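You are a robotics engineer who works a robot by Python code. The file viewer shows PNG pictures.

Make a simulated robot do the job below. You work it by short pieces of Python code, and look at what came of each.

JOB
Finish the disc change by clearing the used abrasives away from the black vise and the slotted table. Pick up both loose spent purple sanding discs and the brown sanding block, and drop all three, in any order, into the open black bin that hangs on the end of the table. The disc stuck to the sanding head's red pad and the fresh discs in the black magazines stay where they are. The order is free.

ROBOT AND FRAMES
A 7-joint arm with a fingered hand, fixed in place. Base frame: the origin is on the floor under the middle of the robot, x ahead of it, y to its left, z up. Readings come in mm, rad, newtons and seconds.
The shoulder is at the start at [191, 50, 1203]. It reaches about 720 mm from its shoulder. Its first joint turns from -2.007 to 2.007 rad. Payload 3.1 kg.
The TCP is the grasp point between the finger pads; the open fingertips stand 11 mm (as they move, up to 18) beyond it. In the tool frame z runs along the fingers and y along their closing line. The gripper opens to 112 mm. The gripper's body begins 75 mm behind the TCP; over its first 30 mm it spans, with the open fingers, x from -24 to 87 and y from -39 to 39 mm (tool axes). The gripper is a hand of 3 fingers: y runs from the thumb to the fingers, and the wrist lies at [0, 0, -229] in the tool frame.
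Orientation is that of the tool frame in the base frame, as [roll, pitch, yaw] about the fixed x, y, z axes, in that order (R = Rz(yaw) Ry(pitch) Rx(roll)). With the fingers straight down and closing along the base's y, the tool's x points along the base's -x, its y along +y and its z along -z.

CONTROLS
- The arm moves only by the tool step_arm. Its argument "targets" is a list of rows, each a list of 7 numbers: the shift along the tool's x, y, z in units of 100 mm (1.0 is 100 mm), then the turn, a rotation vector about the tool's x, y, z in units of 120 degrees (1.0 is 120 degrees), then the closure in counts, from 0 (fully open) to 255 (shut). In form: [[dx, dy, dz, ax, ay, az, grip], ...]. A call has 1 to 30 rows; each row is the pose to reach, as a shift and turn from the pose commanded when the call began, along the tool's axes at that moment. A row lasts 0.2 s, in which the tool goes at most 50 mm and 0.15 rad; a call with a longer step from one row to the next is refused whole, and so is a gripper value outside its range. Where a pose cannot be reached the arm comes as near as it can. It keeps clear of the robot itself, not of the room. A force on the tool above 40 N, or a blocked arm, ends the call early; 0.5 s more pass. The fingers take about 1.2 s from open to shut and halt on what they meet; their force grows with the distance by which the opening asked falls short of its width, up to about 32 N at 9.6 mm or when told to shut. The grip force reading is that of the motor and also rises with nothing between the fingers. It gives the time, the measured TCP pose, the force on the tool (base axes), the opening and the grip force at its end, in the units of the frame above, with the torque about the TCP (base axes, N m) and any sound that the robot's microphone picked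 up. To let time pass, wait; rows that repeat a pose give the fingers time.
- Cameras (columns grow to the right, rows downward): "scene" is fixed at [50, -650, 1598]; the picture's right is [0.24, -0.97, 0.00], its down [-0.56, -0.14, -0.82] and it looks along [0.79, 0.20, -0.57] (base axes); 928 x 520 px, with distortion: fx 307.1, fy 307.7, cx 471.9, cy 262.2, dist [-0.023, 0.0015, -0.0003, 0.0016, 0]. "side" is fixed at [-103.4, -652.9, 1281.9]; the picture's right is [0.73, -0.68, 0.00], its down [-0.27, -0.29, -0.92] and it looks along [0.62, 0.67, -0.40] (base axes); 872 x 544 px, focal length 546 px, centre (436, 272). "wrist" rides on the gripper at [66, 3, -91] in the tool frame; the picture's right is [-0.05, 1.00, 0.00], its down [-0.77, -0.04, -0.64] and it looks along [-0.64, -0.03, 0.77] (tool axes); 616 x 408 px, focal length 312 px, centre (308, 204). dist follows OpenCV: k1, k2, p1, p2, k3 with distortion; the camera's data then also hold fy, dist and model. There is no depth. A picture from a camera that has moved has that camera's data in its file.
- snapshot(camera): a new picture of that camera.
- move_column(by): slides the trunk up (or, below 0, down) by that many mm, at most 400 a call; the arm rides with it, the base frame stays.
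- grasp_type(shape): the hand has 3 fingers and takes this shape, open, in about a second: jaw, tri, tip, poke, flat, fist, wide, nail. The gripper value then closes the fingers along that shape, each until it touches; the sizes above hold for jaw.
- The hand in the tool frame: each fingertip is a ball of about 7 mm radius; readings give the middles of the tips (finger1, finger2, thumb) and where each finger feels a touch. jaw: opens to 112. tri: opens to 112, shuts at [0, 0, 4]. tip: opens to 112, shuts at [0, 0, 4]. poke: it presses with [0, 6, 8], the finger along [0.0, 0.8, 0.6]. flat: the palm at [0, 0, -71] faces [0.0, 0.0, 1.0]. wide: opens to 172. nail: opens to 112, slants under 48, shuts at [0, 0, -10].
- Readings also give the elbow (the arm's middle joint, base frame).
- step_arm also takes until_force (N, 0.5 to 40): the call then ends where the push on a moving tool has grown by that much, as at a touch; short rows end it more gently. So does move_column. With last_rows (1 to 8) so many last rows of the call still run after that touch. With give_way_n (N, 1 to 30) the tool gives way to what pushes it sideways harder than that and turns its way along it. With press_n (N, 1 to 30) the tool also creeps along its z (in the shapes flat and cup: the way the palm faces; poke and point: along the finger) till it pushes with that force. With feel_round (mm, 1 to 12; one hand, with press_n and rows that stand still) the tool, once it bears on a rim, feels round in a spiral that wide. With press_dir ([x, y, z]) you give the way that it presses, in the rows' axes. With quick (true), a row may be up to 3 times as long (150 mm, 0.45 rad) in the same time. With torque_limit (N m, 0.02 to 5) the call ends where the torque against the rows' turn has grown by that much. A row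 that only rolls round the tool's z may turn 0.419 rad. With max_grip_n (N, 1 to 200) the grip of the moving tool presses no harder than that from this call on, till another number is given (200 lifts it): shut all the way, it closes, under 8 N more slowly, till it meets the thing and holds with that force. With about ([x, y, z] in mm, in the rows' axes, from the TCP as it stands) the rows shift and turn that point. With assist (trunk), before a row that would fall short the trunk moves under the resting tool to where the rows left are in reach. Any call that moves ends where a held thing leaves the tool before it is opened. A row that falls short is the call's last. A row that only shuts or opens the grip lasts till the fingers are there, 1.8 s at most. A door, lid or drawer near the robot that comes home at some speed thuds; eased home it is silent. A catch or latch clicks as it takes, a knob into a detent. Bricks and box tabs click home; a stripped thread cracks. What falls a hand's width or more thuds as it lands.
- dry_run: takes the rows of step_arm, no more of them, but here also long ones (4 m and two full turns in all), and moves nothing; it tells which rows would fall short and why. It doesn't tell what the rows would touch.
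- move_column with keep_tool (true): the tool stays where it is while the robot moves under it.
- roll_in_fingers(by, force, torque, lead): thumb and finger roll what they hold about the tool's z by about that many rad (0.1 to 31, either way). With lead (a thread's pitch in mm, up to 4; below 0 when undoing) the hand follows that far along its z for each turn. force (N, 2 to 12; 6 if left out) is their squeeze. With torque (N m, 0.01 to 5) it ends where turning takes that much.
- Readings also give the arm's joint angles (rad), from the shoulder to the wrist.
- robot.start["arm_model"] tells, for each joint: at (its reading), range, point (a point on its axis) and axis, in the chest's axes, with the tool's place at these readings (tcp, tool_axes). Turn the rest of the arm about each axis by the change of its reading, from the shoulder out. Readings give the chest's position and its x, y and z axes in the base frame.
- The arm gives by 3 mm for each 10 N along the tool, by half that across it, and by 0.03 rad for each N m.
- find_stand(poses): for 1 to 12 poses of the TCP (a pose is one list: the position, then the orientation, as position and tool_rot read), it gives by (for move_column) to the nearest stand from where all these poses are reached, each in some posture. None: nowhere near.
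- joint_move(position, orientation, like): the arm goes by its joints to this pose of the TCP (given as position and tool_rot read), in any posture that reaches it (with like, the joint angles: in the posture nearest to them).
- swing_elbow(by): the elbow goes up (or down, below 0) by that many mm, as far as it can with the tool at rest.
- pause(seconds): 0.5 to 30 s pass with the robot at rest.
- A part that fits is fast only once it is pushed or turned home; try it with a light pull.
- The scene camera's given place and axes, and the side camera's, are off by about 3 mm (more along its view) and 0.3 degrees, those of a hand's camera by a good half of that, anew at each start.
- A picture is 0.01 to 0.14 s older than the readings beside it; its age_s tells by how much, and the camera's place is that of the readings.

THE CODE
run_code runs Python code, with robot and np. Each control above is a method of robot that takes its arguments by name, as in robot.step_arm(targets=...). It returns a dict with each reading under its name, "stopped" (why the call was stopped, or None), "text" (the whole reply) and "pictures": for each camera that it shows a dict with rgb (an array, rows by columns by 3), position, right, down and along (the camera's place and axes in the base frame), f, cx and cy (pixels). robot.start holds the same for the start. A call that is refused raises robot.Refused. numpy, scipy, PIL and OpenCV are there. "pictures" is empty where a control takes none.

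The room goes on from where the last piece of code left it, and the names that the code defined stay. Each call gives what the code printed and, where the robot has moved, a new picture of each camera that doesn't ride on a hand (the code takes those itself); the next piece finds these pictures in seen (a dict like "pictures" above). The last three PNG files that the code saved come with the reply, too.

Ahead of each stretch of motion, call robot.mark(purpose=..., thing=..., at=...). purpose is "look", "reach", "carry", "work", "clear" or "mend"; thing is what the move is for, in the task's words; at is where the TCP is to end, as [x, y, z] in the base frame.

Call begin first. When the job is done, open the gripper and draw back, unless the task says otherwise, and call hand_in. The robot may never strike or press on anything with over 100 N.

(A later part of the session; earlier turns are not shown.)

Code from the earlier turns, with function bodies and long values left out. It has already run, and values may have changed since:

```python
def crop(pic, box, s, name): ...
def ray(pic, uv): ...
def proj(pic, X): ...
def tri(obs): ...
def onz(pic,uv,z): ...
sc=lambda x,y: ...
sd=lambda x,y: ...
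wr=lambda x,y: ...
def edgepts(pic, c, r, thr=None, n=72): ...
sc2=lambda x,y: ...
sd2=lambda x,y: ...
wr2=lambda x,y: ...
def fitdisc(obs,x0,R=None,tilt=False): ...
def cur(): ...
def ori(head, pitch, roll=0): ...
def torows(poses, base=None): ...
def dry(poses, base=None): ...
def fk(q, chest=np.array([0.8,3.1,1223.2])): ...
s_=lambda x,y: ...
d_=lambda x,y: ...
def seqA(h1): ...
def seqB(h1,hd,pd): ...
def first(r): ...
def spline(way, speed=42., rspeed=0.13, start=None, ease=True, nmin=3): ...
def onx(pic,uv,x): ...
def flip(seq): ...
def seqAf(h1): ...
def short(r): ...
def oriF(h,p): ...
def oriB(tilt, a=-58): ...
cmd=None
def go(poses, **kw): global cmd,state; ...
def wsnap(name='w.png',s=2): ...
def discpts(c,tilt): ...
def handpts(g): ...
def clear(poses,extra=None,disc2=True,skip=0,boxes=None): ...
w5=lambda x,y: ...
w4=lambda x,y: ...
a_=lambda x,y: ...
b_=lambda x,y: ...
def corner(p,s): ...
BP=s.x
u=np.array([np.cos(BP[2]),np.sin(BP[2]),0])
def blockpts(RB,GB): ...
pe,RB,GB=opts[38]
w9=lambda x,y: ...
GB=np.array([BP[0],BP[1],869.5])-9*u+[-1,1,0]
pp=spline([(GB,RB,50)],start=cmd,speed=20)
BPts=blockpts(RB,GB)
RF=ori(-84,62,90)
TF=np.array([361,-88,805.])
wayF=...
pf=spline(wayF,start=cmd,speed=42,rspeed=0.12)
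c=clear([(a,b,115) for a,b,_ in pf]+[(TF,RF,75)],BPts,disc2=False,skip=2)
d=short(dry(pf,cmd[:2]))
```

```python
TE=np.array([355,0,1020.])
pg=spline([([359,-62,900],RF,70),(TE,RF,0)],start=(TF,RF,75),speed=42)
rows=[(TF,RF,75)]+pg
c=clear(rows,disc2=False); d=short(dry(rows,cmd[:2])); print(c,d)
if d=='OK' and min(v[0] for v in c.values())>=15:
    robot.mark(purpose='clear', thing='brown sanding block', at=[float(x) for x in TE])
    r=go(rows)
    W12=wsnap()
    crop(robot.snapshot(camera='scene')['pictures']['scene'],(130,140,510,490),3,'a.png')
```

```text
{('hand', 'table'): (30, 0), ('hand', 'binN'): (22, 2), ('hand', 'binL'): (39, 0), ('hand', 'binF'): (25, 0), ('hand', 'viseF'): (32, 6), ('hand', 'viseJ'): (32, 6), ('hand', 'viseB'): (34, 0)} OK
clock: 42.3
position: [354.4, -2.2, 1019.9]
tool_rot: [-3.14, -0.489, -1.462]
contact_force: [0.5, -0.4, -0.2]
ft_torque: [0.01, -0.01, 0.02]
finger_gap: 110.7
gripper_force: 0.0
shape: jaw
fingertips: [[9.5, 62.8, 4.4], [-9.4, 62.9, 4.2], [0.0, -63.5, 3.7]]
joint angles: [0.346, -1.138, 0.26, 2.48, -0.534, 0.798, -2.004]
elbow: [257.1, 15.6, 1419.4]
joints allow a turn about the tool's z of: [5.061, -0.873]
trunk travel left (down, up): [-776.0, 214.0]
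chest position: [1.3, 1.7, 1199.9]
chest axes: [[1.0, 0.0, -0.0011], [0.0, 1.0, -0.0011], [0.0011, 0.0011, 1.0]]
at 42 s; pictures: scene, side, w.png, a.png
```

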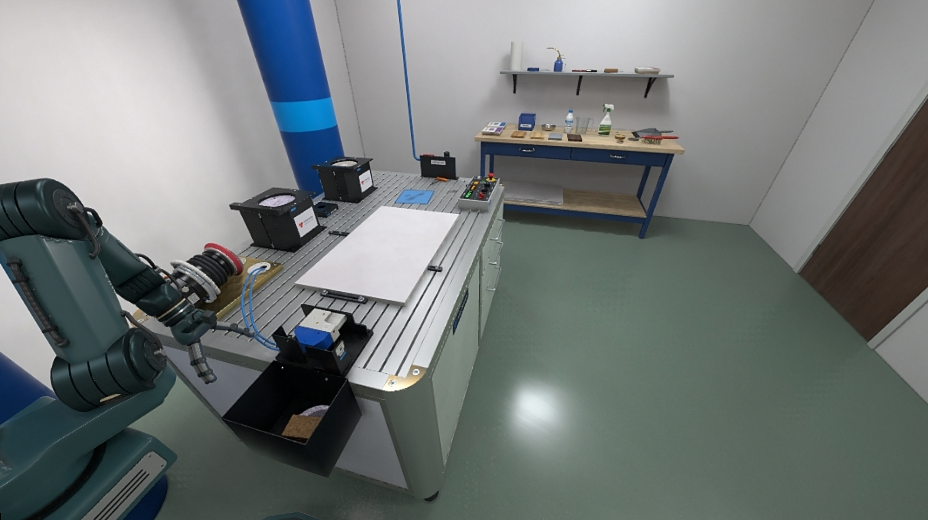

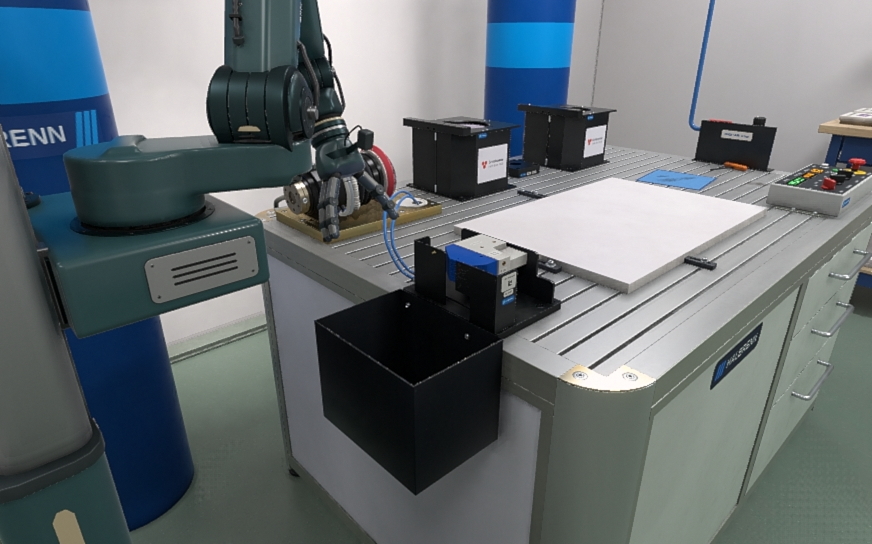

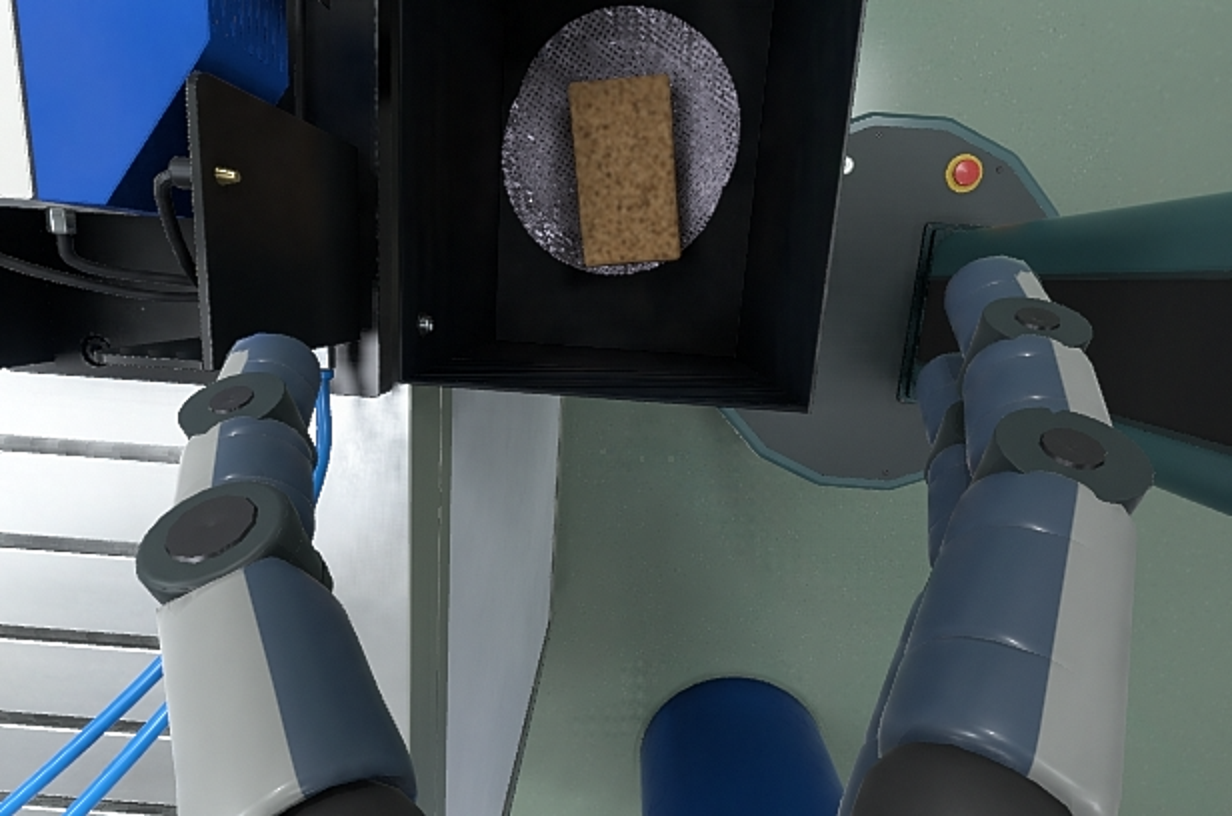

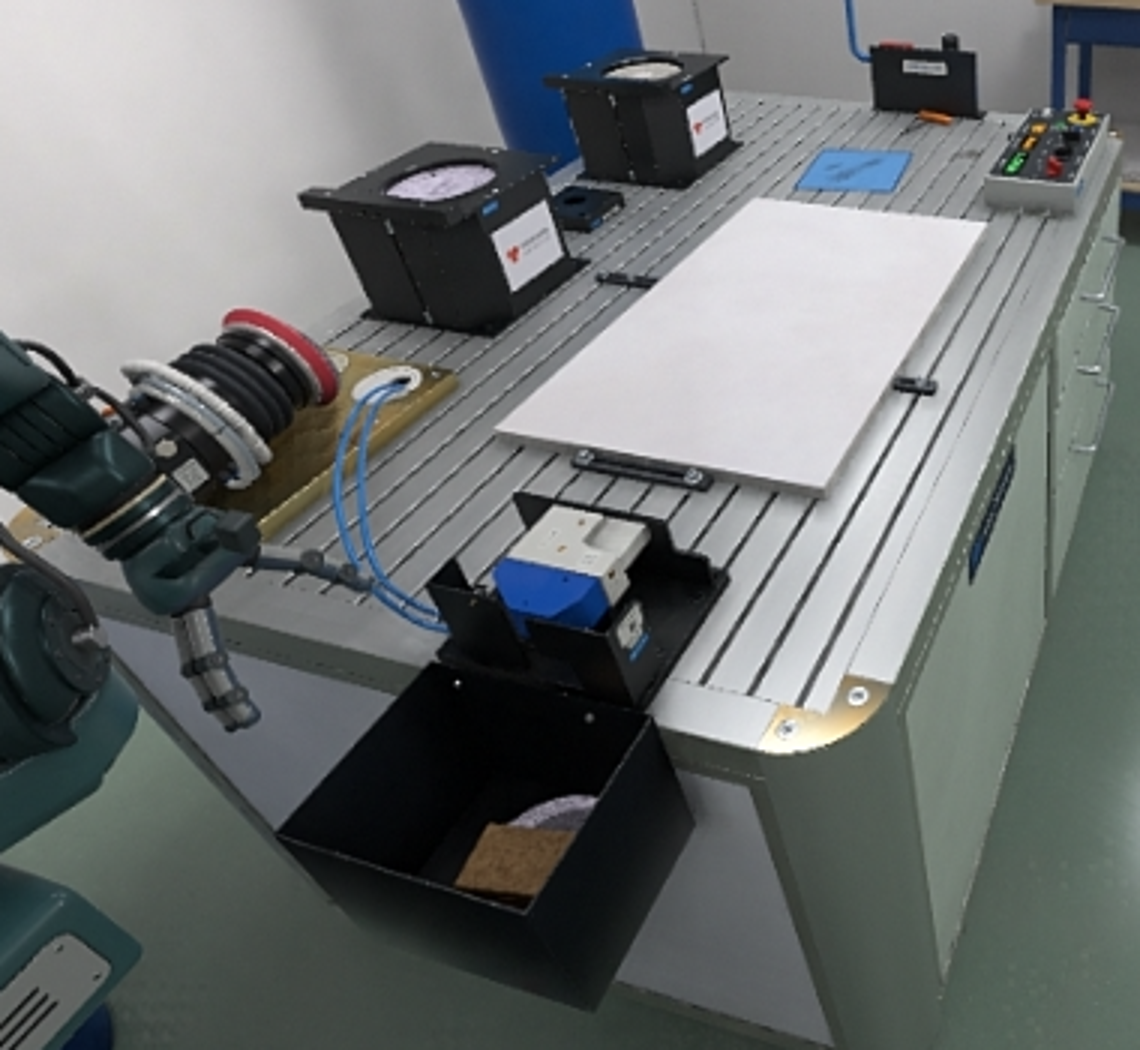

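Request:
hand_in()

```text
Handed in.
```

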